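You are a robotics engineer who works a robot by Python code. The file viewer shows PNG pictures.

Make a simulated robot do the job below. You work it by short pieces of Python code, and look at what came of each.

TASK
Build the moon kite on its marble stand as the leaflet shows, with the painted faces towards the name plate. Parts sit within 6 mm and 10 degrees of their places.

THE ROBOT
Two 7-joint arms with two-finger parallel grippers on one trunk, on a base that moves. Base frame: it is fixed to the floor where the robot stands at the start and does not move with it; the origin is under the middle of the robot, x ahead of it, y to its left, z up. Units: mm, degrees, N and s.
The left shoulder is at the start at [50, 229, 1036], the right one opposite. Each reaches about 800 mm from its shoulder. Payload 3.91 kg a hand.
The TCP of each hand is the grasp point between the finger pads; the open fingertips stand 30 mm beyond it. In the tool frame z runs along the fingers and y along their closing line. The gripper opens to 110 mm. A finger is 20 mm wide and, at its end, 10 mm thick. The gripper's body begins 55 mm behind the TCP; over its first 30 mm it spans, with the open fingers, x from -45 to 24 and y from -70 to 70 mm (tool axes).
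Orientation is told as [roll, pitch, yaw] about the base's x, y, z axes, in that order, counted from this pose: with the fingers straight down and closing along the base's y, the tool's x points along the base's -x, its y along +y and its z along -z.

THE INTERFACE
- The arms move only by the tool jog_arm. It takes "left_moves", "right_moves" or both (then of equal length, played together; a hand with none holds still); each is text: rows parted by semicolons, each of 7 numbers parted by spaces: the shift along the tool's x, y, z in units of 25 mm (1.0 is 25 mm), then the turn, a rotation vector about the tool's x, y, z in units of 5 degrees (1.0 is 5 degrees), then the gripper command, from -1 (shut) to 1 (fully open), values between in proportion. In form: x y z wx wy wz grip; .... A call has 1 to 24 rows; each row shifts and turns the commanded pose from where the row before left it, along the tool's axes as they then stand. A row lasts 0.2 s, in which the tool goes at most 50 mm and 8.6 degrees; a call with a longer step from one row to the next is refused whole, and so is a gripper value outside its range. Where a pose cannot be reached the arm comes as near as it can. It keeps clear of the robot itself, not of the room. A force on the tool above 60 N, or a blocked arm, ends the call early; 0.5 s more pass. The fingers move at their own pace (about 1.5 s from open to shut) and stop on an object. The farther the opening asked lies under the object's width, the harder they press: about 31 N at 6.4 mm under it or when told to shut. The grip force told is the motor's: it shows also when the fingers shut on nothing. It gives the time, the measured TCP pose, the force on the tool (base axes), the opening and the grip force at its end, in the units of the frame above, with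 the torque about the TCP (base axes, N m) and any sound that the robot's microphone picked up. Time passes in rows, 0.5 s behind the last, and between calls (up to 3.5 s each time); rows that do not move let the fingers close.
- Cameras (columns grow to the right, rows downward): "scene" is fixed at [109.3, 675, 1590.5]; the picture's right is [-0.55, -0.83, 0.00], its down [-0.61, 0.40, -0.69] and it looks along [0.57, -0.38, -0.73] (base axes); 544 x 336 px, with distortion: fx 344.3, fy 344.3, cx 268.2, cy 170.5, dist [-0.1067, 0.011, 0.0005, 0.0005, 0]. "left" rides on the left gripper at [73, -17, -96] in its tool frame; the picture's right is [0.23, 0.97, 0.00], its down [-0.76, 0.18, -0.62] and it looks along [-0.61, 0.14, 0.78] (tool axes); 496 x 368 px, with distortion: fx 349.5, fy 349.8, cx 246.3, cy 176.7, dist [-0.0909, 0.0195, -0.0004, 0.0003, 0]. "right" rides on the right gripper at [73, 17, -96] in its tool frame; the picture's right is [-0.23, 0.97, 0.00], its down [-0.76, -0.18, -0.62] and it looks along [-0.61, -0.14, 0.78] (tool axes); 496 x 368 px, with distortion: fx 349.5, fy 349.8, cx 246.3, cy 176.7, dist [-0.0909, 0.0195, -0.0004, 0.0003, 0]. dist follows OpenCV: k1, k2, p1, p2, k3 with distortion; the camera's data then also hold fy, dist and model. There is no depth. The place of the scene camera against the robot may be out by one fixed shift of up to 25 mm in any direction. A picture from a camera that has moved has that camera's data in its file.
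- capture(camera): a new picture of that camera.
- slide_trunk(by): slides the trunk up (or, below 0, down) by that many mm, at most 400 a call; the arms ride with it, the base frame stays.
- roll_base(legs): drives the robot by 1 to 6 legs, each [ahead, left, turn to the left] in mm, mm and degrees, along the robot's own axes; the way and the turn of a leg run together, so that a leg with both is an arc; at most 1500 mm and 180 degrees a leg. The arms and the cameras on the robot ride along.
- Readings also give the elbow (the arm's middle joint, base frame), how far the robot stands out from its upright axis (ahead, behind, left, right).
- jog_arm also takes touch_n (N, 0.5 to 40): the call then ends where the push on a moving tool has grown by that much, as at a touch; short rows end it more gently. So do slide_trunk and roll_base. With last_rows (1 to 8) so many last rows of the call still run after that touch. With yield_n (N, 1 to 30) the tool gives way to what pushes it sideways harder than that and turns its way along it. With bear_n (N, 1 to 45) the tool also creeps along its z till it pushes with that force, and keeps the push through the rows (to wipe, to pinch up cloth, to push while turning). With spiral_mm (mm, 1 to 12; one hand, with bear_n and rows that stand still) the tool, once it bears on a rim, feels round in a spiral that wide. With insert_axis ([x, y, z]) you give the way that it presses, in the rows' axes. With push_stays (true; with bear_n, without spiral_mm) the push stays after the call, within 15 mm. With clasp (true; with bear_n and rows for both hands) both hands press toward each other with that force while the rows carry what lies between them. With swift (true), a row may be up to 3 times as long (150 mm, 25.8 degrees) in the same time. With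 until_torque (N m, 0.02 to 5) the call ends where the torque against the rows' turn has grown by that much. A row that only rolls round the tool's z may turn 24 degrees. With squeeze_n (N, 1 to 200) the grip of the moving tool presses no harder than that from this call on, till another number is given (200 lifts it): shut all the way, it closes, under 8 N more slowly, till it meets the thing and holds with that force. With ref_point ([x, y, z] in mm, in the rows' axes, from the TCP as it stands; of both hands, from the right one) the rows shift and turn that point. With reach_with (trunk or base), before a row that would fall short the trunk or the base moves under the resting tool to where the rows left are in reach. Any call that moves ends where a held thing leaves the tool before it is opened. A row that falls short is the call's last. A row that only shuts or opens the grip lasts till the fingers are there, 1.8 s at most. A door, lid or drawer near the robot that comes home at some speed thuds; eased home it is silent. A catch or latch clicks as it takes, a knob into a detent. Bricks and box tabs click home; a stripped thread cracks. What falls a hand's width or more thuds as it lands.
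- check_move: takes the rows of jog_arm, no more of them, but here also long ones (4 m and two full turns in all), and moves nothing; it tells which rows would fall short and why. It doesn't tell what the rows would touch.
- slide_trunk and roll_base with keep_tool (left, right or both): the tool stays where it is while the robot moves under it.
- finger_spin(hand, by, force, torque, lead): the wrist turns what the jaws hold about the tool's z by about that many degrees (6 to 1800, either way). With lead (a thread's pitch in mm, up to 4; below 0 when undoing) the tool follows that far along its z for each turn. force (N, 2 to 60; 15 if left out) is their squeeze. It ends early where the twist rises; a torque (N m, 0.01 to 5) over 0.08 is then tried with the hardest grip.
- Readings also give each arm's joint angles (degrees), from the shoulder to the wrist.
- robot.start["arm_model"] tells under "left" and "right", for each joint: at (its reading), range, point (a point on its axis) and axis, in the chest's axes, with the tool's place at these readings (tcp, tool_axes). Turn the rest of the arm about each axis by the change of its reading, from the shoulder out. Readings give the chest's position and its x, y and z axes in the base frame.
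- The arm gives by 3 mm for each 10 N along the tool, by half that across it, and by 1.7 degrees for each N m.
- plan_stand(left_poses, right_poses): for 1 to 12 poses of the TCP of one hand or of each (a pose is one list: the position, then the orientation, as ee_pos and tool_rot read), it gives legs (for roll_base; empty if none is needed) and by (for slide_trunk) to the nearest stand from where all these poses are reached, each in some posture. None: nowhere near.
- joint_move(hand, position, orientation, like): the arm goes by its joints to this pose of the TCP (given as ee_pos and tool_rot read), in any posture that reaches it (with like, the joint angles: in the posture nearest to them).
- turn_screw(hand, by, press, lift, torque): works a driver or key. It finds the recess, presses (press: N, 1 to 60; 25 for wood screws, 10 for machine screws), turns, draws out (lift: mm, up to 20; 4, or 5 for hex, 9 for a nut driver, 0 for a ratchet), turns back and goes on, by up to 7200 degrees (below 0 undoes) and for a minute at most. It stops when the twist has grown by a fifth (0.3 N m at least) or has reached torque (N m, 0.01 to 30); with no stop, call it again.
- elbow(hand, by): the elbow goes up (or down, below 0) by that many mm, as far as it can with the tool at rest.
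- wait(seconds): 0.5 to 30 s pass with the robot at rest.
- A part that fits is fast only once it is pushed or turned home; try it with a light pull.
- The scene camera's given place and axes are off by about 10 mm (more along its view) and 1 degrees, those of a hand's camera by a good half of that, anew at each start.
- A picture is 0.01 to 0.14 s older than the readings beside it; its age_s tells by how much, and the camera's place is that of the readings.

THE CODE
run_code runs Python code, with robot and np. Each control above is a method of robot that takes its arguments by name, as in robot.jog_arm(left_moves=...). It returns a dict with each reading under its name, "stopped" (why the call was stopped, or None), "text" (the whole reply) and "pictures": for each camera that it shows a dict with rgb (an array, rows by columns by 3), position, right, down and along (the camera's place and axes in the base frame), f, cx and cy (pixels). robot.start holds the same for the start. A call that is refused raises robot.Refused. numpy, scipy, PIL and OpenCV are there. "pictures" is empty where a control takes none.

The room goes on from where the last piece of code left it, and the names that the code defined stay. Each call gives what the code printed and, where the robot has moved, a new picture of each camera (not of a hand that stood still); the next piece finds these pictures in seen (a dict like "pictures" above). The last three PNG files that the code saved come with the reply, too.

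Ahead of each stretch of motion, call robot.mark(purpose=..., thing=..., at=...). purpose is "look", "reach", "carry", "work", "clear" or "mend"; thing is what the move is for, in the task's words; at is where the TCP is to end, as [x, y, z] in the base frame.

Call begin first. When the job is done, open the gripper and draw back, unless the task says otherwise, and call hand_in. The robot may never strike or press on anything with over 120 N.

Request:
begin()

```text
The code runs in /workdir/runs/start0.
time_s: 0.0
left_ee_pos: [457.0, 220.9, 885.4]
left_tool_rot: [0.0, 0.0, 0.1]
left_force: [-0.7, 0.1, 0.5]
left_torque: [0.01, 0.03, 0.02]
left_finger_gap: 110.2
left_gripper_force: 0.1
left_joint angles: [66.5, 42.0, -51.2, 103.4, 77.0, -115.2, 52.6]
left_elbow: [276.1, 425.7, 952.7]
right_ee_pos: [381.3, -170.6, 952.0]
right_tool_rot: [0.0, -0.1, 0.0]
right_force: [0.4, 0.3, 0.3]
right_torque: [0.05, 0.01, -0.01]
right_finger_gap: 110.0
right_gripper_force: 0.0
right_joint angles: [81.8, 42.4, -59.2, 117.2, -83.6, 115.2, -105.4]
right_elbow: [287.6, -426.1, 1012.9]
trunk travel left (down, up): [-256.0, 247.0]
robot x, y, heading: [-0.4, 0.9, 0.3]
stands out: [505.0, 295.0, 499.0, 495.0]
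chest position: [-0.3, -1.5, 1036.7]
chest axes: [[1.0, 0.0, 0.0], [0.0, 1.0, 0.0], [0.0, 0.0, 1.0]]
at 0 s; pictures: scene, right, left
```

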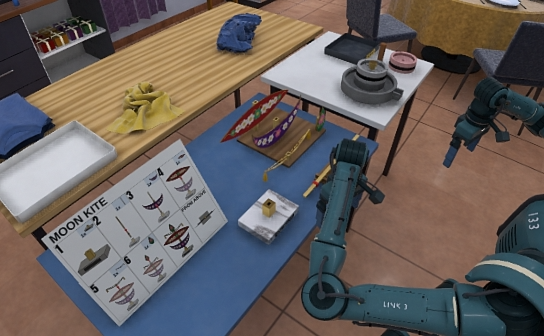

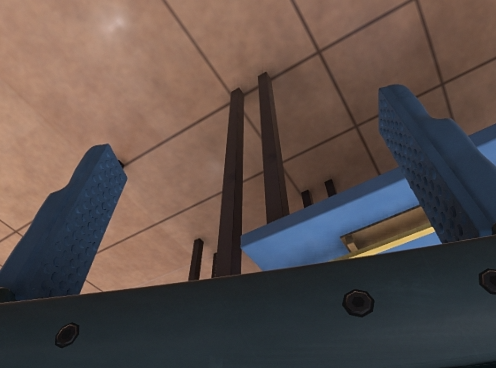

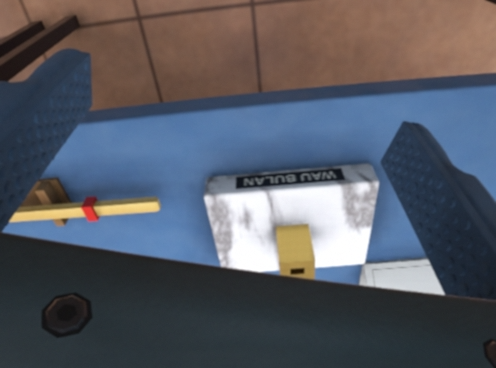

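```python
from PIL import Image
import cv2
print(robot.start.keys())
P=robot.start['pictures']
for k,v in P.items():
    print(k,{a:b for a,b in v.items() if a!='rgb'})
s=P['scene']['rgb']
def crop(rgb,box,sc,name):
    im=Image.fromarray(rgb).crop(box); im=im.resize((im.width*sc,im.height*sc),Image.BICUBIC); im.save(name)
crop(s,(30,130,240,336),5,'a.png')
crop(s,(200,70,380,260),6,'b.png')
print(robot.start['arm_model'])
```

```text
dict_keys(['stopped', 'text', 'time_s', 'left_ee_pos', 'left_tool_rot', 'left_force', 'left_torque', 'left_finger_gap', 'left_gripper_force', 'left_joint angles', 'left_elbow', 'right_ee_pos', 'right_tool_rot', 'right_force', 'right_torque', 'right_finger_gap', 'right_gripper_force', 'right_joint angles', 'right_elbow', 'trunk travel left (down, up)', 'robot x, y, heading', 'stands out', 'chest position', 'chest axes', 'pictures', 'arm_model'])
scene {'position': array([ 109.3,  675. , 1590.5]), 'right': array([-0.5519, -0.8339,  0.    ]), 'down': array([-0.6061,  0.4012, -0.6868]), 'along': array([ 0.5727, -0.379 , -0.7268]), 'f': 344.3, 'cx': 268.2, 'cy': 170.5, 'fy': 344.3, 'dist': array([-0.1067,  0.011 ,  0.0005,  0.0005,  0.    ]), 'model': 'radial', 'age_s': 0.081}
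right {'position': array([ 308.2, -151.6, 1046.7]), 'right': array([ 0.2286,  0.9735, -0.0011]), 'down': array([ 0.7625, -0.1783,  0.6219]), 'along': array([ 0.6052, -0.143 , -0.7831]), 'f': 349.5, 'cx': 246.3, 'cy': 176.7, 'fy': 349.8, 'dist': array([-0.0909,  0.0195, -0.0004,  0.0003,  0.    ]), 'model': 'radial', 'age_s': 0.022}
left {'position': array([384.8, 201.8, 981.5]), 'right': array([-2.278e-01,  9.737e-01, -4.000e-04]), 'down': array([0.7609, 0.1783, 0.6238]), 'along': array([ 0.6074,  0.1418, -0.7816]), 'f': 349.5, 'cx': 246.3, 'cy': 176.7, 'fy': 349.8, 'dist': array([-0.0909,  0.0195, -0.0004,  0.0003,  0.    ]), 'model': 'radial', 'age_s': 0.048}
{'left': {'at': [66.5, 42.0, -51.22, 103.42, 77.03, -115.17, 52.58], 'range': [[-66.0, 170.0], [-23.0, 147.0], [-147.0, 147.0], [2.0, 144.0], [-164.0, 164.0], [-115.0, 115.0], [-172.0, 172.0]], 'point': [[50.0, 164.6, 0.0], [50.0, 229.0, 0.0], [113.4, 291.2, -27.6], [275.8, 424.8, -84.5], [345.3, 366.2, -47.8], [457.5, 219.5, 39.0], [457.5, 219.5, -16.0]], 'axis': [[0.0, -1.0, 0.0], [0.3987, 0.0, 0.9171], [-0.6815, -0.6691, 0.2963], [0.0735, -0.4654, -0.882], [-0.55, 0.7188, -0.4252], [-0.7942, -0.6077, 0.0], [0.0001, 0.0, 1.0]], 'slides': [False, False, False, False, False, False, False], 'tcp': [457.5, 219.5, -151.0], 'tool_axes': [[-1.0, -0.0001, 0.0001], [-0.0001, 1.0, 0.0], [-0.0001, 0.0, -1.0]]}, 'right': {'at': [81.8, 42.4, -59.22, 117.22, -83.64, 115.16, -105.37], 'range': [[-66.0, 170.0], [-23.0, 147.0], [-147.0, 147.0], [2.0, 144.0], [-164.0, 164.0], [-115.0, 115.0], [-172.0, 172.0]], 'point': [[50.0, -164.6, 0.0], [50.0, -229.0, 0.0], [118.0, -291.7, -9.8], [289.5, -425.3, -24.2], [331.5, -347.8, 18.6], [380.6, -169.8, 105.4], [380.6, -169.8, 50.4]], 'axis': [[0.0, -1.0, 0.0], [-0.1427, 0.0, -0.9898], [0.7309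, -0.6743, -0.1053], [-0.219, -0.3779, 0.8996], [0.2405, 0.8726, 0.4252], [-0.964, 0.2658, 0.0], [0.0, 0.0, -1.0]], 'slides': [False, False, False, False, False, False, False], 'tcp': [380.6, -169.8, -84.6], 'tool_axes': [[-1.0, 0.0007, 0.0], [0.0007, 1.0, 0.0], [0.0, 0.0, -1.0]]}}
at 0 s; pictures: a.png, b.png
```

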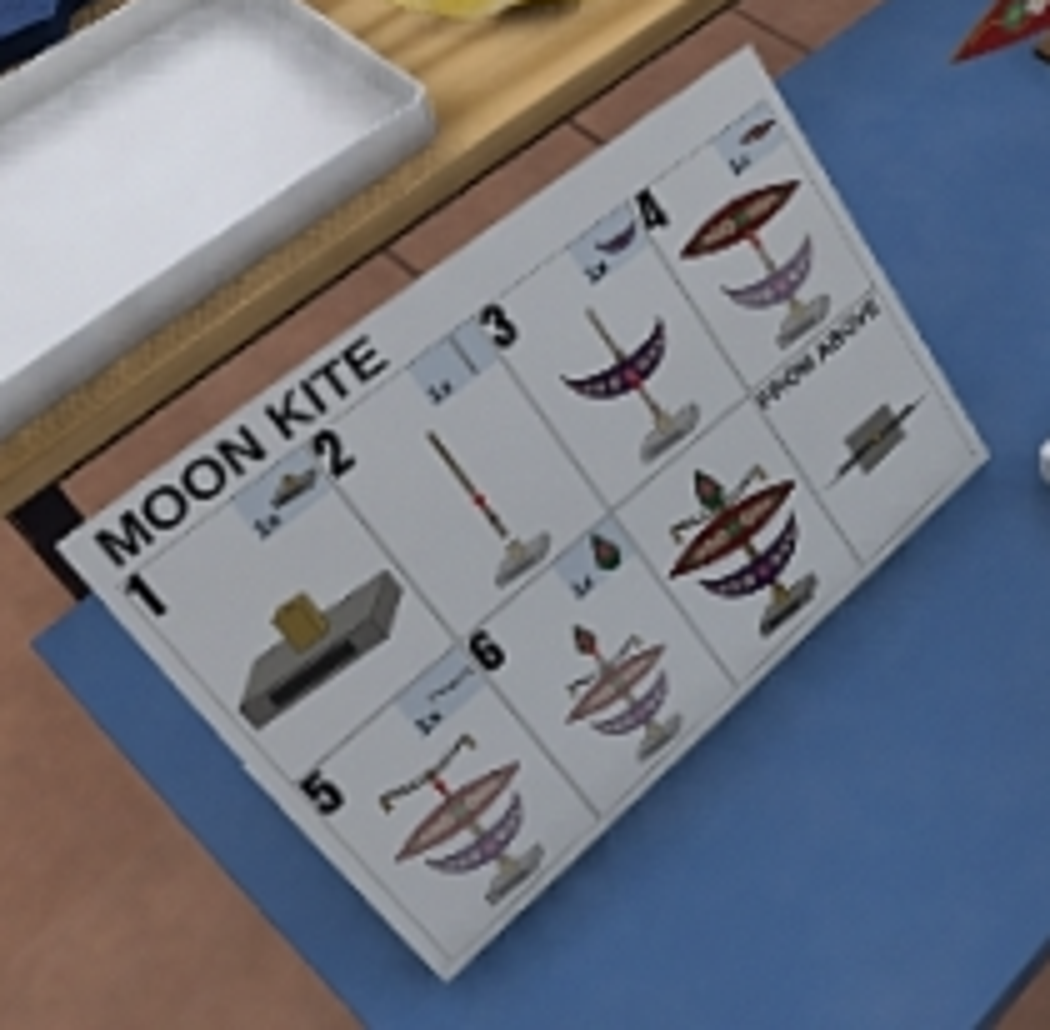

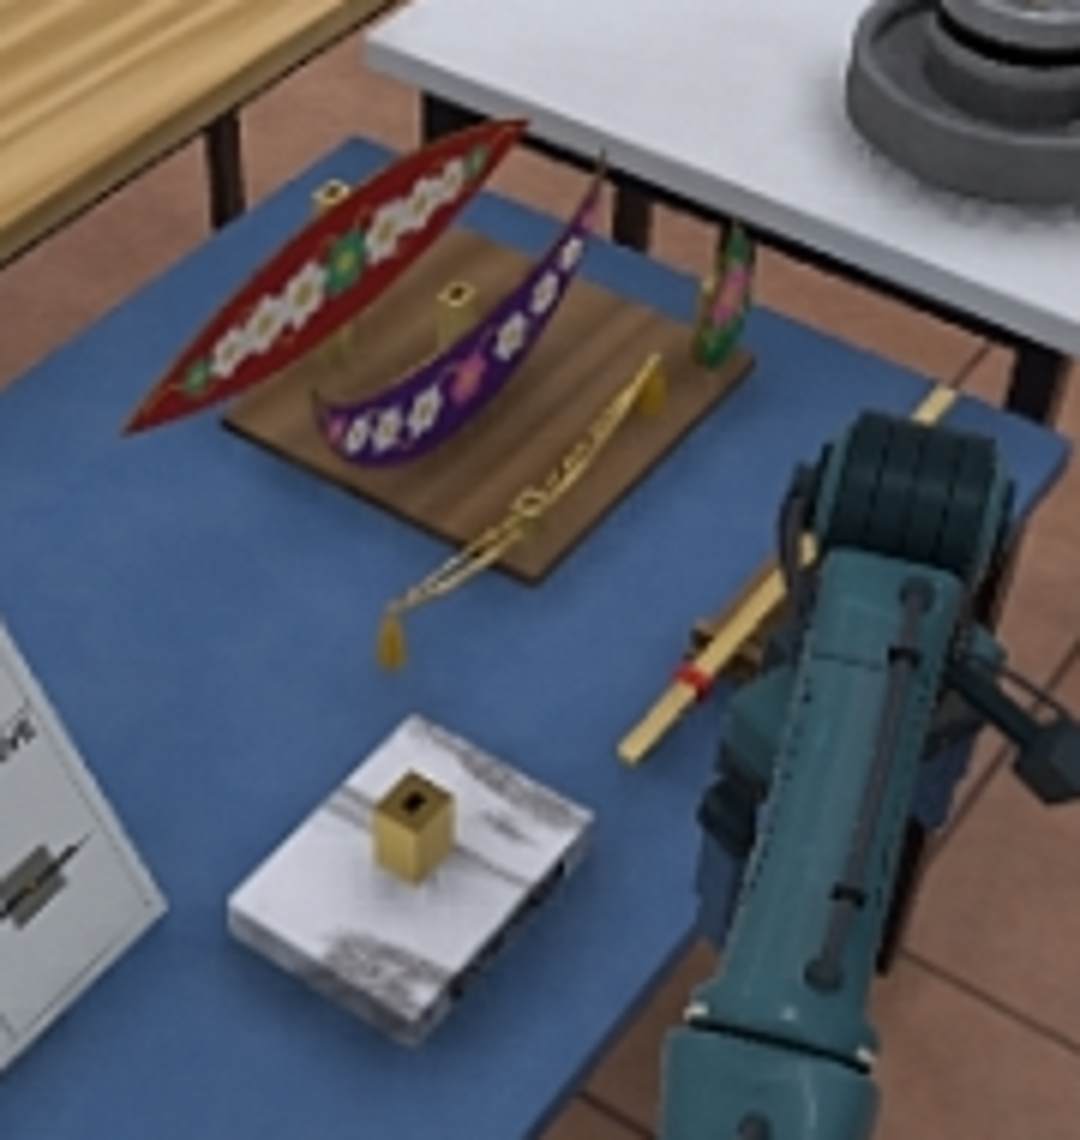

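```python
from scipy.spatial.transform import Rotation as Rot
def Kof(c): return np.array([[c['f'],0,c['cx']],[0,c['fy'],c['cy']],[0,0,1]])
def Rc(c):
    M=np.array([c['right'],c['down'],c['along']]).T
    u,_,vt=np.linalg.svd(M); return u@vt
def ray(c,uv):
    p=cv2.undistortPointsIter(np.array([[uv]],float),Kof(c),np.array(c['dist']),None,None,(3,50,1e-9))[0,0]
    d=Rc(c)@np.array([p[0],p[1],1]); return np.array(c['position'],float),d/np.linalg.norm(d)
def proj(c,X):
    X=np.atleast_2d(np.array(X,float)); Xc=(X-c['position'])@Rc(c)
    return cv2.projectPoints(Xc,np.zeros(3),np.zeros(3),Kof(c),np.array(c['dist']))[0].reshape(-1,2)
def onz(c,uv,z):
    o,d=ray(c,uv); return o+d*(z-o[2])/d[2]
def tri(obs):
    A=np.zeros((3,3));b=np.zeros(3);rs=[]
    for c,uv in obs:
        o,d=ray(c,uv);M=np.eye(3)-np.outer(d,d);A+=M;b+=M@o;rs.append((o,M))
    X=np.linalg.solve(A,b); return X.round(1),[round(float(np.linalg.norm(M@(X-o))),1) for o,M in rs]
np.set_printoptions(suppress=True,precision=2)
S0,L0,R0=P['scene'],P['left'],P['right']
sb=lambda x,y:(200+(x+.5)/6-.5,70+(y+.5)/6-.5)
print('hole',tri([(S0,sb(414,802)),(L0,(297,271))]))
print('spine end',tri([(S0,sb(627,752)),(L0,(159,207))]))
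print('collar',tri([(S0,sb(696,678)),(L0,(90,210))]))
print('stand corner near right',tri([(S0,sb(592,815)),(L0,(204,196))]))
print('stand corner near left',tri([(S0,sb(415,1020)),(L0,(379,181))]))
crop(L0['rgb'],(0,130,400,310),3,'a.png')
crop(R0['rgb'],(220,130,496,290),4,'b.png')
# rectify leaflet
src=np.float32([[30+57/5,130+540/5],[30+750/5,130+45/5],[30+990/5,130+457/5],[30+447/5,130+982/5]])-0.4
H=cv2.getPerspectiveTransform(src,np.float32([[0,0],[1400,0],[1400,950],[0,950]]))
Image.fromarray(cv2.warpPerspective(s,H,(1400,950),flags=cv2.INTER_CUBIC)).save('c.png')
```

```text
hole (array([647.7, 317.4, 769.8]), [5.1, 5.1])
spine end (array([651.5, 172.5, 709.1]), [6.0, 6.0])
collar (array([675.2, 101. , 706.6]), [8.5, 8.5])
stand corner near right (array([627.3, 215.9, 707.5]), [4.7, 4.7])
stand corner near left (array([560.7, 374.6, 723.4]), [0.6, 0.6])
at 0 s; pictures: a.png, b.png, c.png
```

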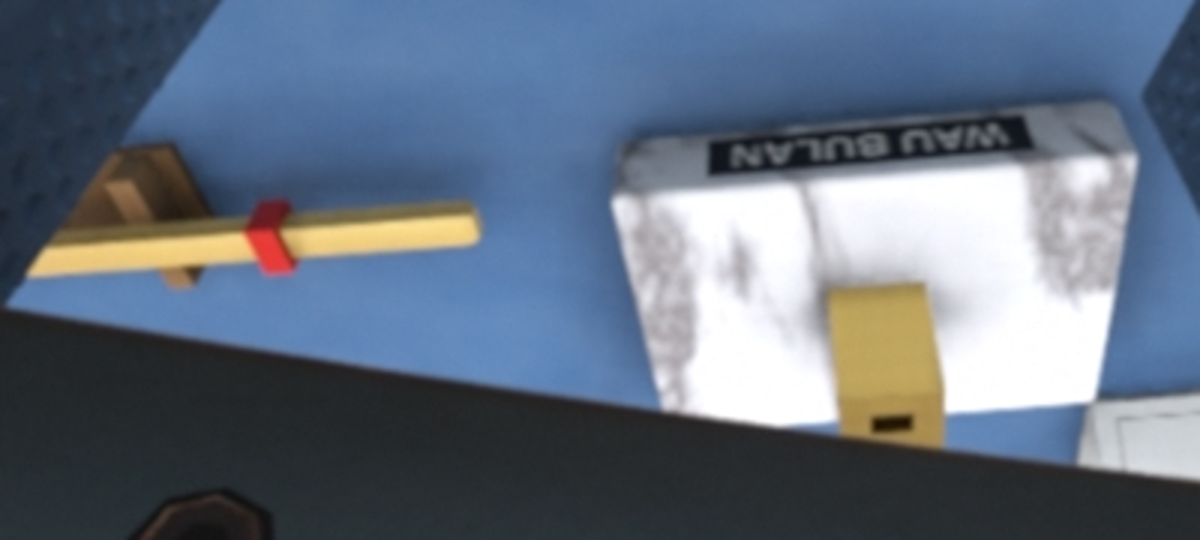

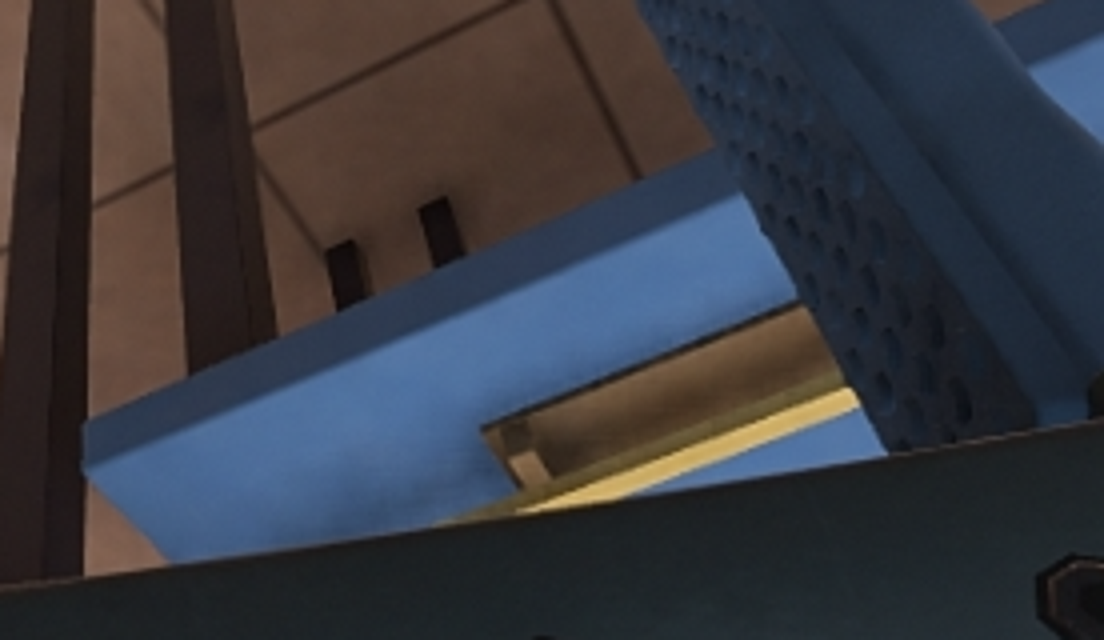

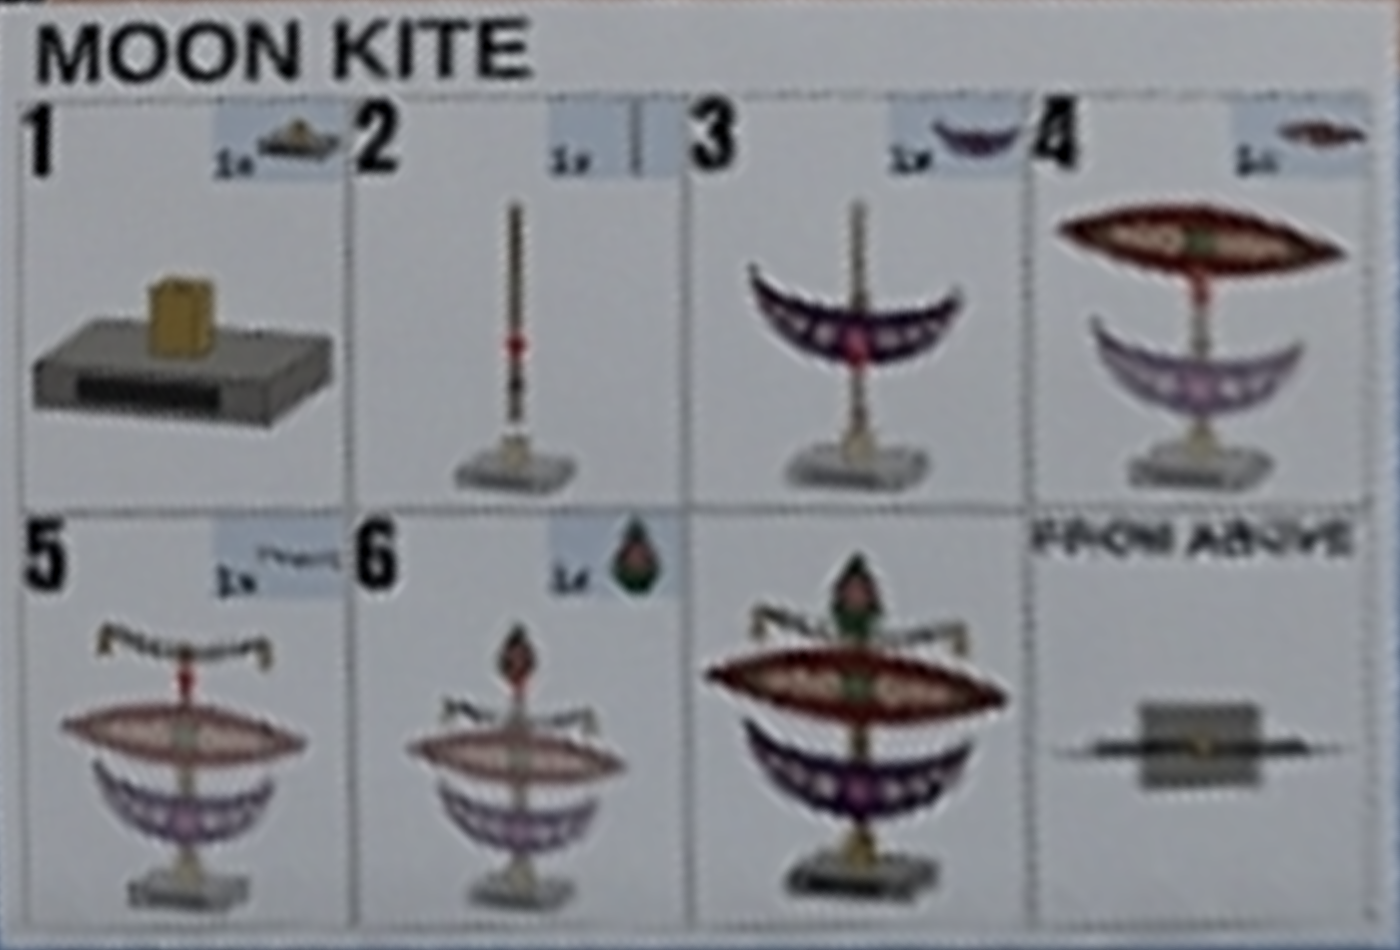

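```python
print('table corner',tri([(S0,sb(1070,440)),(R0,(220+85/4,130+468/4))]))
for z in (680,700):
  print(z)
  for n,uv in dict(tc_nr=sb(1070,440),tc_fr=sb(355,135),edge=sb(525,1138),tc_fl=(30+33/5,130+643/5),b1=sb(222,422),b2=sb(533,580),b3=sb(755,360),b4=sb(462,228),wingpeg=sb(338,368),bowpeg=sb(530,528),head=sb(712,366),lf1=(30+990/5,130+457/5),lf2=(30+447/5,130+982/5)).items():
    print(n,onz(S0,uv,z))
  for n,uv in dict(s1=sb(415,715),s2=sb(592,815),s3=sb(415,1020),s4=sb(229,905),sp0=sb(627,752),sp1=sb(945,392)).items():
    print(n,onz(S0,uv,z+25))
  print('L edge',onz(L0,(100,120),z),onz(L0,(480,83),z),'R edge',onz(R0,(220+85/4,130+468/4),z),onz(R0,(220+740/4,130+192/4),z))
crop(s,(210,80,340,190),9,'a.png')
crop(s,(400,40,544,200),6,'b.png')
```

```text
table corner (array([ 718.3, -254.7,  681.2]), [7.1, 7.1])
680
tc_nr [ 711.64 -247.93  680.  ]
tc_fr [1271.44  -41.14  680.  ]
edge [496.5  352.17 680.  ]
tc_fl [ 909.59 1000.36  680.  ]
b1 [1035.86  212.7   680.  ]
b2 [803.61 126.23 680.  ]
b3 [ 890.07 -124.31  680.  ]
b4 [1125.25  -41.75  680.  ]
wingpeg [1040.2   119.17  680.  ]
bowpeg [841.6  101.13 680.  ]
head [901.34 -95.4  680.  ]
lf1 [710.8  431.36 680.  ]
lf2 [572.77 837.61 680.  ]
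s1 [735.45 258.39 705.  ]
s2 [623.86 217.94 705.  ]
s3 [569.6  368.44 705.  ]
s4 [680.81 410.74 705.  ]
sp0 [648.26 175.43 705.  ]
sp1 [ 774.55 -186.99  705.  ]
L edge [582.21  98.55 680.  ] [458.81 445.5  680.  ] R edge [ 729.64 -259.29  680.  ] [643.3   -7.72 680.  ]
700
tc_nr [ 698.41 -227.66  700.  ]
tc_fr [1245.91  -25.41  700.  ]
edge [488.   359.26 700.  ]
tc_fl [892.01 993.22 700.  ]
b1 [1015.51  222.86  700.  ]
b2 [788.36 138.28 700.  ]
b3 [ 872.92 -106.75  700.  ]
b4 [1102.93  -26.01  700.  ]
wingpeg [1019.75  131.38  700.  ]
bowpeg [825.52 113.74 700.  ]
head [883.94 -78.47 700.  ]
lf1 [697.58 436.72 700.  ]
lf2 [562.59 834.04 700.  ]
s1 [721.31 267.8  725.  ]
s2 [612.24 228.26 725.  ]
s3 [559.2  375.36 725.  ]
s4 [667.9  416.71 725.  ]
sp0 [636.08 186.72 725.  ]
sp1 [ 759.52 -167.52  725.  ]
L edge [569.11 105.4  700.  ] [453.9  429.33 700.  ] R edge [ 706.65 -253.42  700.  ] [625.03 -15.57 700.  ]
at 0 s; pictures: a.png, b.png
```

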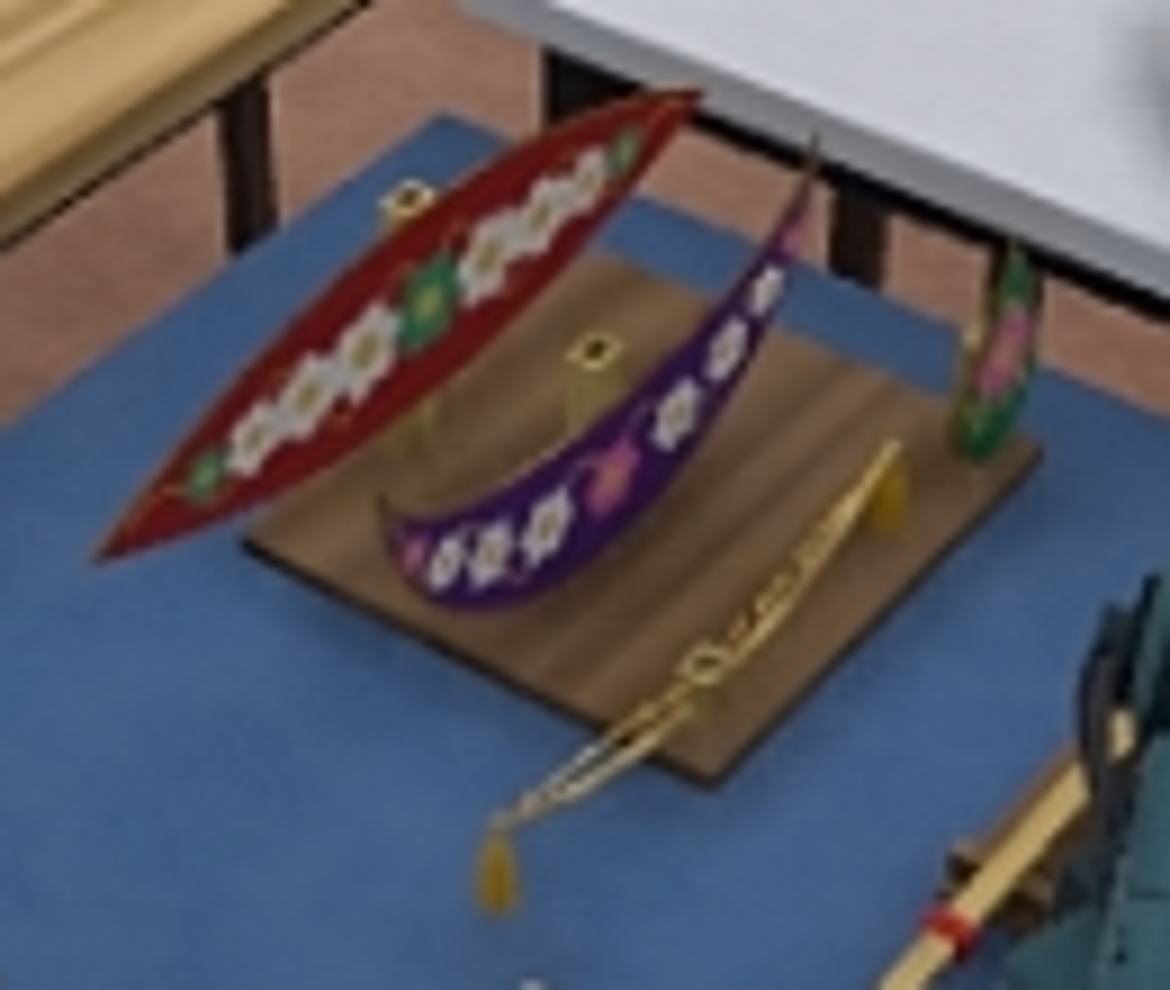

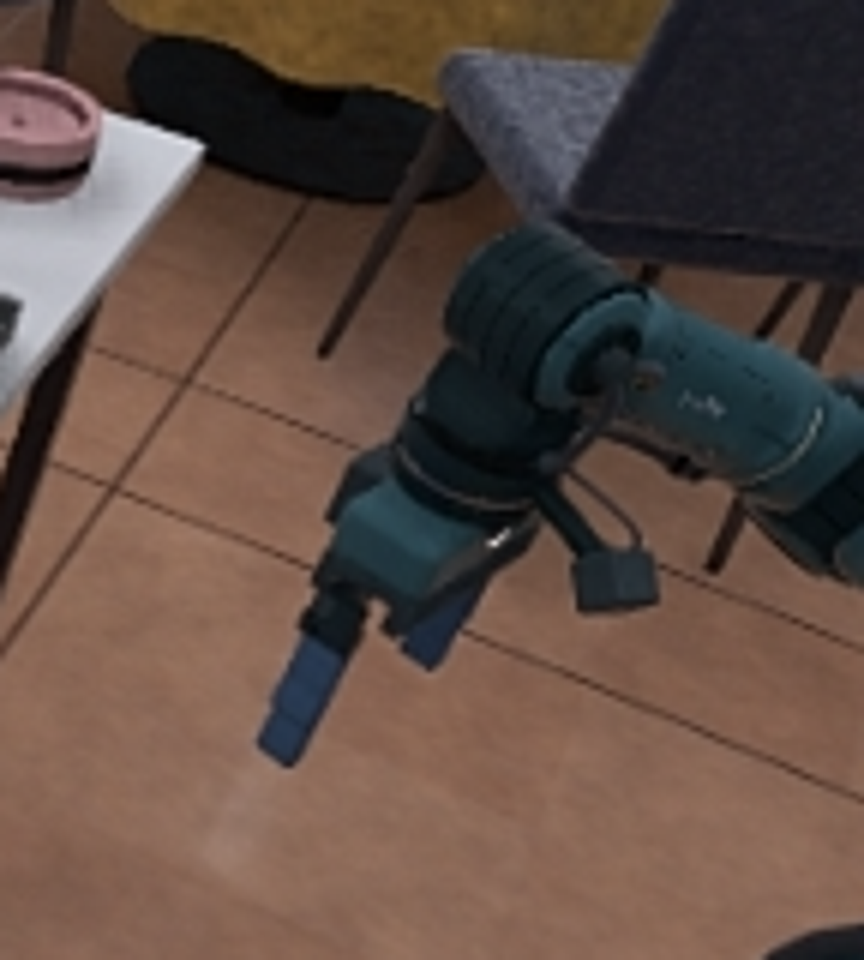

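```python
from scipy.optimize import least_squares
AM=robot.start['arm_model']
def fk(h,q):
    m=AM[h]; R=np.eye(3); t=np.zeros(3); pts=[]
    for i in range(7):
        p=np.array(m['point'][i]); a=np.array(m['axis'][i]); a=a/np.linalg.norm(a)
        pts.append(R@p+t)
        Ri=Rot.from_rotvec(a*np.radians(q[i]-m['at'][i])).as_matrix()
        t=R@(p-Ri@p)+t; R=R@Ri
    return R@np.array(m['tcp'])+t, R@np.array(m['tool_axes']).T, pts
def ik(h,p,R,q0,w=0.02):
    lo,hi=np.array(AM[h]['range']).T
    q0=np.clip(q0,lo+.5,hi-.5)
    def f(q):
        a,b,_=fk(h,q)
        return np.r_[a-p,200*Rot.from_matrix(b@R.T).as_rotvec(),w*(q-q0),0.3*((q-(lo+hi)/2)/((hi-lo)/2))**6]
    r=least_squares(f,q0,bounds=(lo,hi)); return r.x,np.linalg.norm(r.fun[:6])
TH=19.7
T=Rot.from_euler('z',TH,degrees=True).as_matrix()   # table -> base
def ori(az,tilt,top=True):
    # tool z points at azimuth az (table frame), tilt below level; camera on top
    a,t=np.radians([az,tilt]); z=np.array([np.cos(a)*np.cos(t),np.sin(a)*np.cos(t),-np.sin(t)])
    x=np.array([np.cos(a)*np.sin(t),np.sin(a)*np.sin(t),np.cos(t)])
    if not top: x=-x
    return np.array([x,np.cross(z,x),z]).T
def sim(h,chest,way,q=None):
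    q=np.array(AM[h]['at']) if q is None else q
    p0,R0_,_=fk(h,q)
    for n,p,R in way:
        p=np.array(p)-chest; rv=Rot.from_matrix(R@R0_.T).as_rotvec(); worst=0
        for s_ in np.linspace(0,1,9)[1:]:
            q,e=ik(h,p0+(p-p0)*s_,Rot.from_rotvec(rv*s_).as_matrix()@R0_,q); worst=max(worst,e)
        print(n,q.round(0),'err %.1f worst %.1f'%(e,worst),'elbow',(fk(h,q)[2][3]+chest).round(0))
        p0,R0_=p,R
for ch in ([260,-50,1036],[260,-110,1036]):
    ch=np.array(ch);print(ch)
    sim('left',ch,[('pre',(665,-200,800),ori(-90,115)),('pick',(665,-195,728),ori(-90,115)),('lift',(665,-150,860),ori(-90,105)),('up',(714,95,930),ori(-90,25)),('in',(714,95,860),ori(-90,25)),('park',(714,380,1120),ori(-90,-15))])
    sim('right',ch,[('m',(680,-230,950),ori(70,70)),('pre',(820,-205,880),ori(0,30)),('cres',(900,-205,810),ori(0,30)),('up',(700,81,1220),ori(0,30)),('dn',(700,81,910),ori(0,30)),('wing',(1000,-230,840),ori(0,50)),('up',(700,81,1250),ori(0,50)),('dn',(700,81,1060),ori(0,50)),('bow',(810,-181,730),ori(0,50)),('head',(800,-382,740),ori(0,40))])
for z in (760,780,800):
    print(z,'wing',T.T@onz(S0,sb(124,433),z),T.T@onz(S0,sb(527,122),z))
for z in (800,820,840):
    print(z,'wing sleeve',T.T@onz(S0,sb(332,192),z),'cres',T.T@onz(S0,sb(457,292),z))
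```

```text
[ 260  -50 1036]
pre [  81.  -23.  -90.   56.   76. -109.  169.] err 22.1 worst 22.1 elbow [584.  39. 990.]
pick [  70.  -23.  -90.   53.   64. -105.  166.] err 22.4 worst 22.4 elbow [570.  39. 939.]
lift [  83.  -12.  -81.   71.   78. -113.  172.] err 0.0 worst 14.4 elbow [ 607.   93. 1005.]
up [ 41.  43. -24. 102. 111. -79. 130.] err 0.0 worst 0.0 elbow [474. 386. 872.]
in [ 33.  43. -26. 100. 109. -76. 120.] err 0.0 worst 0.0 elbow [452. 383. 849.]
park [  56.   51.   -1.   55.  150. -107.  127.] err 0.0 worst 0.0 elbow [482. 421. 944.]
m [ 85.  56. -66. 115. -80.  90. -10.] err 0.0 worst 0.0 elbow [ 499. -525. 1027.]
pre [  64.   43.  -71.  116. -163.   76.   71.] err 0.0 worst 0.0 elbow [ 529. -475.  936.]
cres [  75.   36.  -94.   92. -164.   57.   84.] err 0.0 worst 0.0 elbow [ 564. -444.  969.]
up [ 125.  -11.  -71.   75. -121.  105.   78.] err 0.0 worst 0.0 elbow [ 553. -201. 1214.]
dn [ 102.  -12. -104.   99. -136.   95.  115.] err 0.0 worst 0.0 elbow [ 604. -197. 1095.]
wing [  91.   18. -104.   49. -106.   47.   42.] err 0.0 worst 0.0 elbow [ 610. -358. 1035.]
up [140. -16. -84.  47. -85.  99.  64.] err 0.0 worst 0.0 elbow [ 496. -176. 1262.]
dn [127.  -8. -95.  84. -92.  85.  92.] err 0.0 worst 0.0 elbow [ 553. -218. 1219.]
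bow [  95.   27. -127.  100. -142.   53.  103.] err 0.0 worst 0.0 elbow [ 593. -407. 1049.]
head [  86.   64. -119.  106. -164.   38.   90.] err 0.0 worst 0.0 elbow [ 459. -551. 1017.]
[ 260 -110 1036]
pre [  79.  -16.  -88.   64.   74. -114.  170.] err 0.0 worst 0.0 elbow [596.  12. 979.]
pick [  76.  -17.  -99.   60.   76. -104.  169.] err 0.0 worst 0.0 elbow [591.  10. 961.]
lift [  81.   -1.  -79.   84.   79. -115.  172.] err 5.4 worst 5.4 elbow [617.  93. 994.]
up [ 41.  53. -26.  98. 122. -80. 121.] err 0.0 worst 0.0 elbow [450. 362. 902.]
in [ 33.  52. -27.  95. 119. -78. 112.] err 0.0 worst 0.0 elbow [434. 357. 879.]
park [  71.   59.  -30.   36.  164. -115.  117.] err 8.6 worst 8.6 elbow [473. 381. 999.]
m [ 86.  46. -67. 115. -84.  89.  -1.] err 0.0 worst 0.0 elbow [ 539. -548. 1028.]
pre [  69.   33.  -78.  112. -164.   82.   77.] err 0.0 worst 0.0 elbow [ 566. -490.  945.]
cres [  76.   27.  -94.   88. -164.   62.   86.] err 0.0 worst 0.0 elbow [ 587. -460.  966.]
up [ 127.  -23.  -71.   58. -123.  101.   75.] err 0.0 worst 0.0 elbow [ 527. -200. 1210.]
dn [ 101.  -22. -104.   85. -135.   93.  111.] err 0.0 worst 0.0 elbow [ 585. -204. 1086.]
wing [  89.   10. -102.   44. -109.   49.   45.] err 0.0 worst 0.0 elbow [ 618. -375. 1029.]
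up [143. -23. -90.  39. -78.  92.  63.] err 20.2 worst 20.2 elbow [ 475. -199. 1259.]
dn [129. -20. -97.  69. -89.  84.  88.] err 0.0 worst 13.4 elbow [ 535. -216. 1212.]
bow [  97.   15. -130.   95. -137.   54.  109.] err 0.0 worst 0.0 elbow [ 612. -406. 1060.]
head [  80.   58. -111.  109. -164.   48.   90.] err 0.1 worst 0.1 elbow [ 487. -591.  998.]
760 wing [1025.03  -40.35  760.  ] [1019.85 -460.57  760.  ]
780 wing [1008.3   -24.97  780.  ] [1003.25 -435.06  780.  ]
800 wing [991.58  -9.58 800.  ] [ 986.65 -409.55  800.  ]
800 wing sleeve [1042.19 -265.74  800.  ] cres [ 914.86 -229.08  800.  ]
820 wing sleeve [1024.18 -243.87  820.  ] cres [ 900.08 -208.13  820.  ]
840 wing sleeve [1006.18 -222.    840.  ] cres [ 885.29 -187.19  840.  ]
at 0 s; pictures: none, as the robot has not moved
```

```python
def sim2(h,b,psi,way,q=None,pr=False):
    B=Rot.from_euler('z',psi,degrees=True).as_matrix(); b=np.array(b,float)
    q=np.array(AM[h]['at']) if q is None else q
    lo,hi=np.array(AM[h]['range']).T
    p0,R0_,_=fk(h,q); out=[]
    for n,p,R in way:
        p=B.T@(np.array(p)-b); R=B.T@R; rv=Rot.from_matrix(R@R0_.T).as_rotvec(); worst=0
        for s_ in np.linspace(0,1,3)[1:]:
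            q,e=ik(h,p0+(p-p0)*s_,Rot.from_rotvec(rv*s_).as_matrix()@R0_,q,0.005); worst=max(worst,e)
        mg=np.minimum(q-lo,hi-q)
        if pr: print(n,q.round(0),'err %.1f'%worst,'elbow',(B@fk(h,q)[2][3]+b).round(0))
        out.append('%s:%d/j%d'%(n,mg.min() if e<1 else -e,mg.argmin()+1))
        p0,R0_=p,R
    return ' '.join(out)
WL=[('pick',(665,-200,725),ori(-90,90)),('in',(714,95,860),ori(-90,0))]
WR=[('cres',(900,-220,812),ori(90,35)),('up',(714,70,1230),ori(90,35)),('dn',(714,70,915),ori(90,35)),('wing',(1020,-245,820),ori(90,55)),('up',(714,72,1240),ori(90,55)),('bow',(822,-190,725),ori(90,60)),('head',(815,-390,735),ori(90,55))]
import time;t=time.time()
for psi,b in [(15,(340,-100,1036)),(15,(340,-100,1130)),(25,(310,-100,1036)),(25,(320,-100,1130)),(25,(320,-50,1130)),(20,(340,-60,1130))]:
    print(psi,b,sim2('left',b,psi,WL),'|',sim2('right',b,psi,WR))
print(time.time()-t)
print('legs',T.T@onz(R0,(237,92),0),T.T@onz(R0,(264,76),0),T.T@onz(S0,(384,174),0))
for z in (740,780,820): print(z,T.T@onz(S0,(386,122),z),T.T@onz(S0,(433,64),z),T.T@onz(S0,(261,76),z),'quern',T.T@onz(S0,(369,90),z),T.T@onz(S0,(372,66),z+100))
```

```text
15 (340, -100, 1036) pick:4/j7 in:24/j6 | cres:54/j6 up:42/j2 dn:25/j4 wing:34/j6 up:24/j6 bow:38/j4 head:48/j4
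15 (340, -100, 1130) pick:5/j2 in:22/j6 | cres:56/j6 up:39/j4 dn:29/j4 wing:32/j4 up:28/j6 bow:50/j4 head:59/j4
25 (310, -100, 1036) pick:-21/j2 in:25/j6 | cres:57/j4 up:42/j6 dn:21/j4 wing:35/j6 up:22/j6 bow:37/j4 head:47/j3
25 (320, -100, 1130) pick:-19/j2 in:20/j6 | cres:63/j6 up:34/j4 dn:23/j4 wing:40/j4 up:26/j6 bow:46/j4 head:58/j4
25 (320, -50, 1130) pick:-51/j2 in:25/j6 | cres:59/j6 up:28/j4 dn:17/j4 wing:35/j4 up:26/j6 bow:47/j4 head:54/j7
20 (340, -60, 1130) pick:-23/j2 in:27/j6 | cres:58/j6 up:30/j4 dn:19/j4 wing:39/j6 up:27/j6 bow:46/j4 head:61/j2
5.178840637207031
legs [ 627.71 -535.29    0.  ] [ 628.56 -434.13    0.  ] [  621.91 -1022.07     0.  ]
740 [ 595.28 -539.34  740.  ] [  588.84 -1137.85   740.  ] [1200.26 -508.06  740.  ] quern [ 748.13 -708.07  740.  ] [ 768.52 -736.27  840.  ]
780 [ 582.82 -485.81  780.  ] [  576.69 -1056.18   780.  ] [1159.35 -456.01  780.  ] quern [ 728.48 -646.61  780.  ] [ 745.17 -665.12  880.  ]
820 [ 570.36 -432.29  820.  ] [ 564.54 -974.51  820.  ] [1118.44 -403.96  820.  ] quern [ 708.84 -585.16  820.  ] [ 721.82 -593.97  920.  ]
at 0 s; pictures: none, as the robot has not moved
```

```python
WL=[('pre',(665,-200,830),ori(-90,90,False)),('pick',(665,-200,725),ori(-90,90,False)),('lift',(665,-150,850),ori(-90,80,False)),('ab',(714,95,940),ori(-90,0,False)),('in',(714,95,865),ori(-90,0,False)),('out',(700,180,880),ori(-90,0,False)),('obs',(590,270,1080),ori(-65,15,False))]
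WR2=[('park',(800,-330,1000),ori(90,25))]+WR
for psi,b in [(15,(325,-140,1036)),(12,(330,-140,1036))]:
    print(psi,b,sim2('left',b,psi,WL,pr=True),'|',sim2('right',b,psi,WR2,pr=True))
R00=np.diag([-1.,1,-1])
def rpy2R(r): return Rot.from_euler('xyz',r,degrees=True).as_matrix()@R00
def R2rpy(R): return Rot.from_matrix(R@R00).as_euler('xyz',degrees=True)
def pose(p,R): return [float(x) for x in np.r_[T@np.array(p,float),R2rpy(T@R)]]
r=robot.plan_stand(left_poses=[pose(p,R) for n,p,R in WL],right_poses=[pose(p,R) for n,p,R in WR2]);print(r['text'])
crop(s,(310,20,440,130),7,'a.png')
im=cv2.resize(s,None,fx=3,fy=3,interpolation=cv2.INTER_CUBIC)
for x in (100,150,200,250):
    pts=proj(S0,[(x,y,690) for y in (-250,-100,0,100,250)])*3+1
    cv2.polylines(im,[pts.astype(np.int32)],False,(255,255,0),1)
Image.fromarray(im[400:,900:]).save('b.png')
```

```text
pre [ 84. -11. -88.  90.  84. -93.  -4.] err 0.0 elbow [ 623.   97. 1006.]
pick [ 75. -11. -99.  86.  76. -83.  -6.] err 0.0 elbow [614.  94. 955.]
lift [ 86.   4. -87. 103.  88. -84.  -6.] err 0.0 elbow [ 612.  178. 1018.]
ab [ 39.  39. -29.  92. 137. -81. -70.] err 0.0 elbow [428. 318. 853.]
in [ 31.  34. -26.  86. 131. -86. -79.] err 0.0 elbow [417. 292. 820.]
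out [ 33.  40. -21.  78. 136. -97. -80.] err 0.0 elbow [406. 319. 842.]
obs [ 21.  64.  21. 104. 138. -90. -43.] err 0.0 elbow [303. 382. 921.]
park [ 70.  89. -62. 106. -30.  66. -68.] err 0.0 elbow [ 537. -641. 1037.]
cres [ 65.  58. -74.  83. -51.  54. -71.] err 0.0 elbow [ 658. -549.  963.]
up [120.  16. -73.  81. -63.  62.   1.] err 0.0 elbow [ 700. -349. 1194.]
dn [  91.   25.  -93.  109. -104.   33.   17.] err 0.0 elbow [ 741. -385. 1038.]
wing [ 80.  34. -78.  37. -67.  77. -76.] err 0.0 elbow [ 729. -429.  993.]
up [127.   3. -74.  58. -60.  87.  -6.] err 0.0 elbow [ 668. -282. 1228.]
bow [ 76.  54. -99. 101. -84.  46. -36.] err 0.0 elbow [ 679. -531.  986.]
head [ 69.  81. -94.  97. -58.  53. -78.] err 0.0 elbow [ 571. -625. 1012.]
15 (325, -140, 1036) pre:12/j2 pick:12/j2 lift:27/j2 ab:26/j5 in:28/j6 out:17/j6 obs:24/j6 | park:38/j4 cres:60/j4 up:39/j2 dn:34/j4 wing:35/j4 up:25/j2 bow:43/j4 head:47/j4
pre [ 84.  -7. -88.  94.  84. -93.  -1.] err 0.0 elbow [ 640.   99. 1005.]
pick [ 76.  -8. -99.  90.  76. -83.  -3.] err 0.0 elbow [632.  96. 958.]
lift [ 87.   8. -87. 107.  88. -83.  -3.] err 0.0 elbow [ 629.  181. 1021.]
ab [ 34.  44. -26.  96. 140. -79. -71.] err 0.0 elbow [428. 329. 857.]
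in [ 26.  38. -22.  90. 132. -85. -78.] err 0.0 elbow [417. 300. 820.]
out [ 27.  43. -15.  82. 137. -96. -79.] err 0.0 elbow [406. 323. 839.]
obs [ 12.  63.  33. 106. 138. -93. -40.] err 0.0 elbow [316. 378. 909.]
park [ 70.  84. -60. 105. -33.  66. -65.] err 0.0 elbow [ 540. -643. 1028.]
cres [ 65.  53. -73.  82. -53.  55. -70.] err 0.0 elbow [ 656. -547.  955.]
up [120.  13. -72.  79. -63.  62.  -0.] err 0.0 elbow [ 694. -348. 1193.]
dn [  91.   22.  -93.  107. -102.   33.   15.] err 0.0 elbow [ 736. -385. 1038.]
wing [ 81.  28. -78.  33. -67.  78. -78.] err 0.0 elbow [ 727. -419.  994.]
up [128.  -1. -73.  55. -59.  87.  -7.] err 0.0 elbow [ 659. -281. 1229.]
bow [ 76.  50. -99.  99. -84.  47. -36.] err 0.0 elbow [ 676. -531.  983.]
head [ 69.  77. -92.  96. -60.  54. -77.] err 0.0 elbow [ 568. -628. 1004.]
12 (330, -140, 1036) pre:15/j2 pick:15/j2 lift:30/j2 ab:24/j5 in:30/j6 out:18/j6 obs:22/j6 | park:39/j4 cres:59/j6 up:35/j2 dn:36/j4 wing:30/j4 up:22/j2 bow:45/j4 head:48/j4
code6:10: UserWarning: Gimbal lock detected. Setting third angle to zero since it is not possible to uniquely determine all angles.
  r=robot.plan_stand(left_poses=[pose(p,R) for n,p,R in WL],right_poses=[pose(p,R) for n,p,R in WR2]);print(r['text'])
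legs: [[375.0, 75.0, 0.0], [0.0, 0.0, 30.0]]
by: -100.0
at 0 s; pictures: scene, a.png, b.png
```

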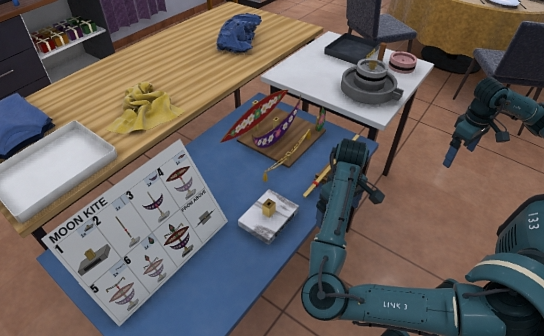

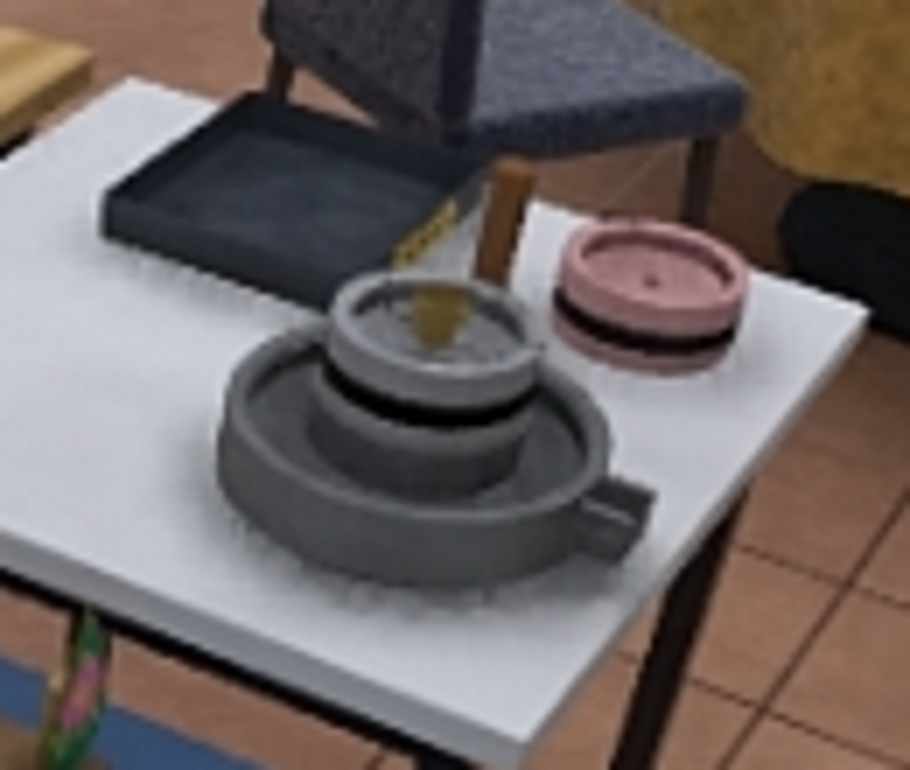

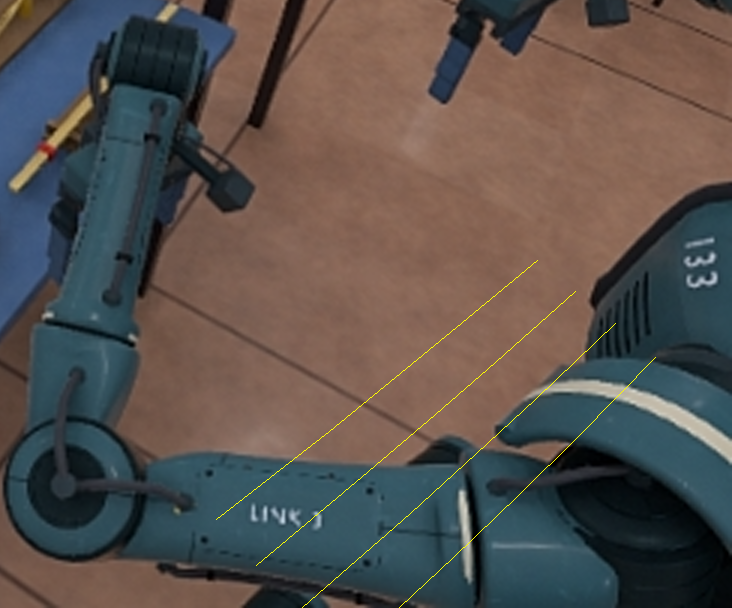

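```python
import warnings; warnings.filterwarnings('ignore')
LOG=[]
def snap(r=None,cams=('scene','left','right')):
    d={}
    for c in cams:
        rr=robot.capture(camera=c); d[c]=rr['pictures'][c]
    d['r']=r if r is not None else last
    LOG.append(d); print('snap',len(LOG)-1); return d
def tp(r,h): return T.T@np.array(r[h+'_ee_pos']), T.T@rpy2R(r[h+'_tool_rot'])
def show(r):
    print('stopped:',r['stopped'],'t',r.get('time_s'),'base',r.get('robot x, y, heading'),'chest',r.get('chest position'))
    for h in ('left','right'):
        if h+'_ee_pos' in r:
            p,R=tp(r,h); print(h,p.round(1),'z',R[:,2].round(3).tolist(),'x',R[:,0].round(3).tolist(),'F',(T.T@np.array(r[h+'_force'])).round(1),'M',(T.T@np.array(r[h+'_torque'])),'gap',r[h+'_finger_gap'],r[h+'_gripper_force'],'\n   q',r[h+'_joint angles'],'elb',(T.T@np.array(r[h+'_elbow'])).round(0))
    for k in r:
        if k not in robot.start: print(k,':',r[k])
LOG.append(dict(P,r=robot.start))
robot.mark(purpose='reach',thing='spine of the moon kite',at=[float(x) for x in T@np.array([733,193,885])])
last=r=robot.roll_base(legs=[[343.6*.6,-96.7*.6,31.7*.6]]);show(r);snap(r);
```

```text
stopped: None t 1.8 base [213.8, -26.6, 18.6] chest [210.8, -21.9, 1037.4]
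left [653.5 119.6 885.4] z [0.0, 0.0, -1.0] x [-1.0, 0.016, 0.0] F [-0.2  0.1  0.7] M [-0.04  0.01  0.01] gap 110.2 0.0 
   q [66.5, 42.0, -51.2, 103.4, 77.0, -115.2, 52.6] elb [476. 328. 951.]
right [ 569.  -269.4  952. ] z [0.0, 0.0, -1.0] x [-1.0, 0.017, 0.0] F [ 0.5 -0.3 -0.5] M [-0.01 -0.02 -0.01] gap 110.0 0.0 
   q [81.8, 42.4, -59.2, 117.2, -83.6, 115.2, -105.4] elb [ 476. -522. 1008.]
snap 1
at 2 s; pictures: scene, right, left
```

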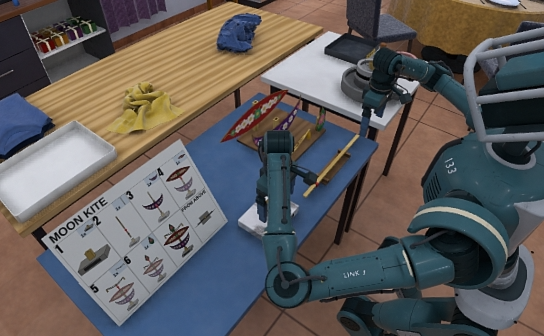

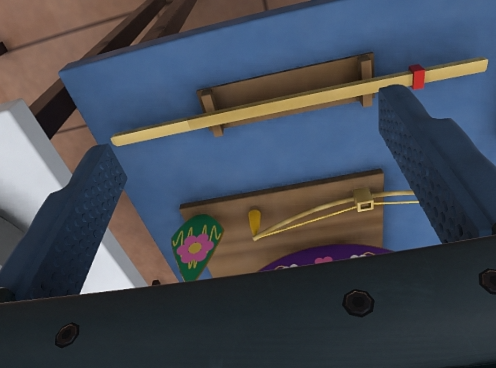

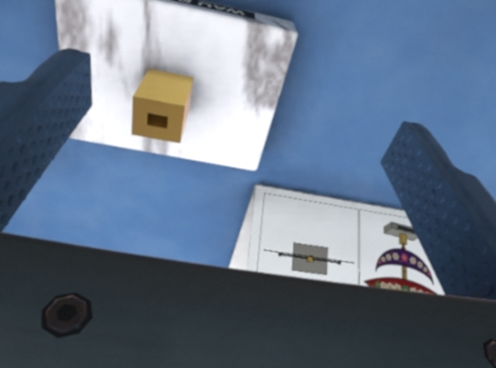

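```python
def zoom(c,box,sc,name=None,pts=None,lines=None,gain=1.0,step=10):
    x0,y0,x1,y1=box
    M=np.float32([[sc,0,-x0*sc],[0,sc,-y0*sc]])
    im=cv2.warpAffine(c['rgb'],M,(int((x1-x0)*sc),int((y1-y0)*sc)),flags=cv2.INTER_CUBIC)
    if gain!=1: im=np.clip(im*float(gain),0,255).astype(np.uint8)
    if pts is not None:
        for p in pts: cv2.circle(im,(int(round((p[0]-x0)*sc)),int(round((p[1]-y0)*sc))),3,(255,0,255),-1)
    if lines is not None:
        for l in lines: cv2.polylines(im,[np.round((np.array(l)-[x0,y0])*sc).astype(np.int32)],False,(0,255,255),1)
    if name: Image.fromarray(im).save(name)
    return im
d=LOG[1]
zoom(d['left'],(110,55,210,155),9,'a.png')
zoom(d['left'],(250,200,450,300),6,'b.png')
zoom(d['right'],(96,40,496,290),3,'c.png')
```

```text
at 2 s; pictures: a.png, b.png, c.png
```

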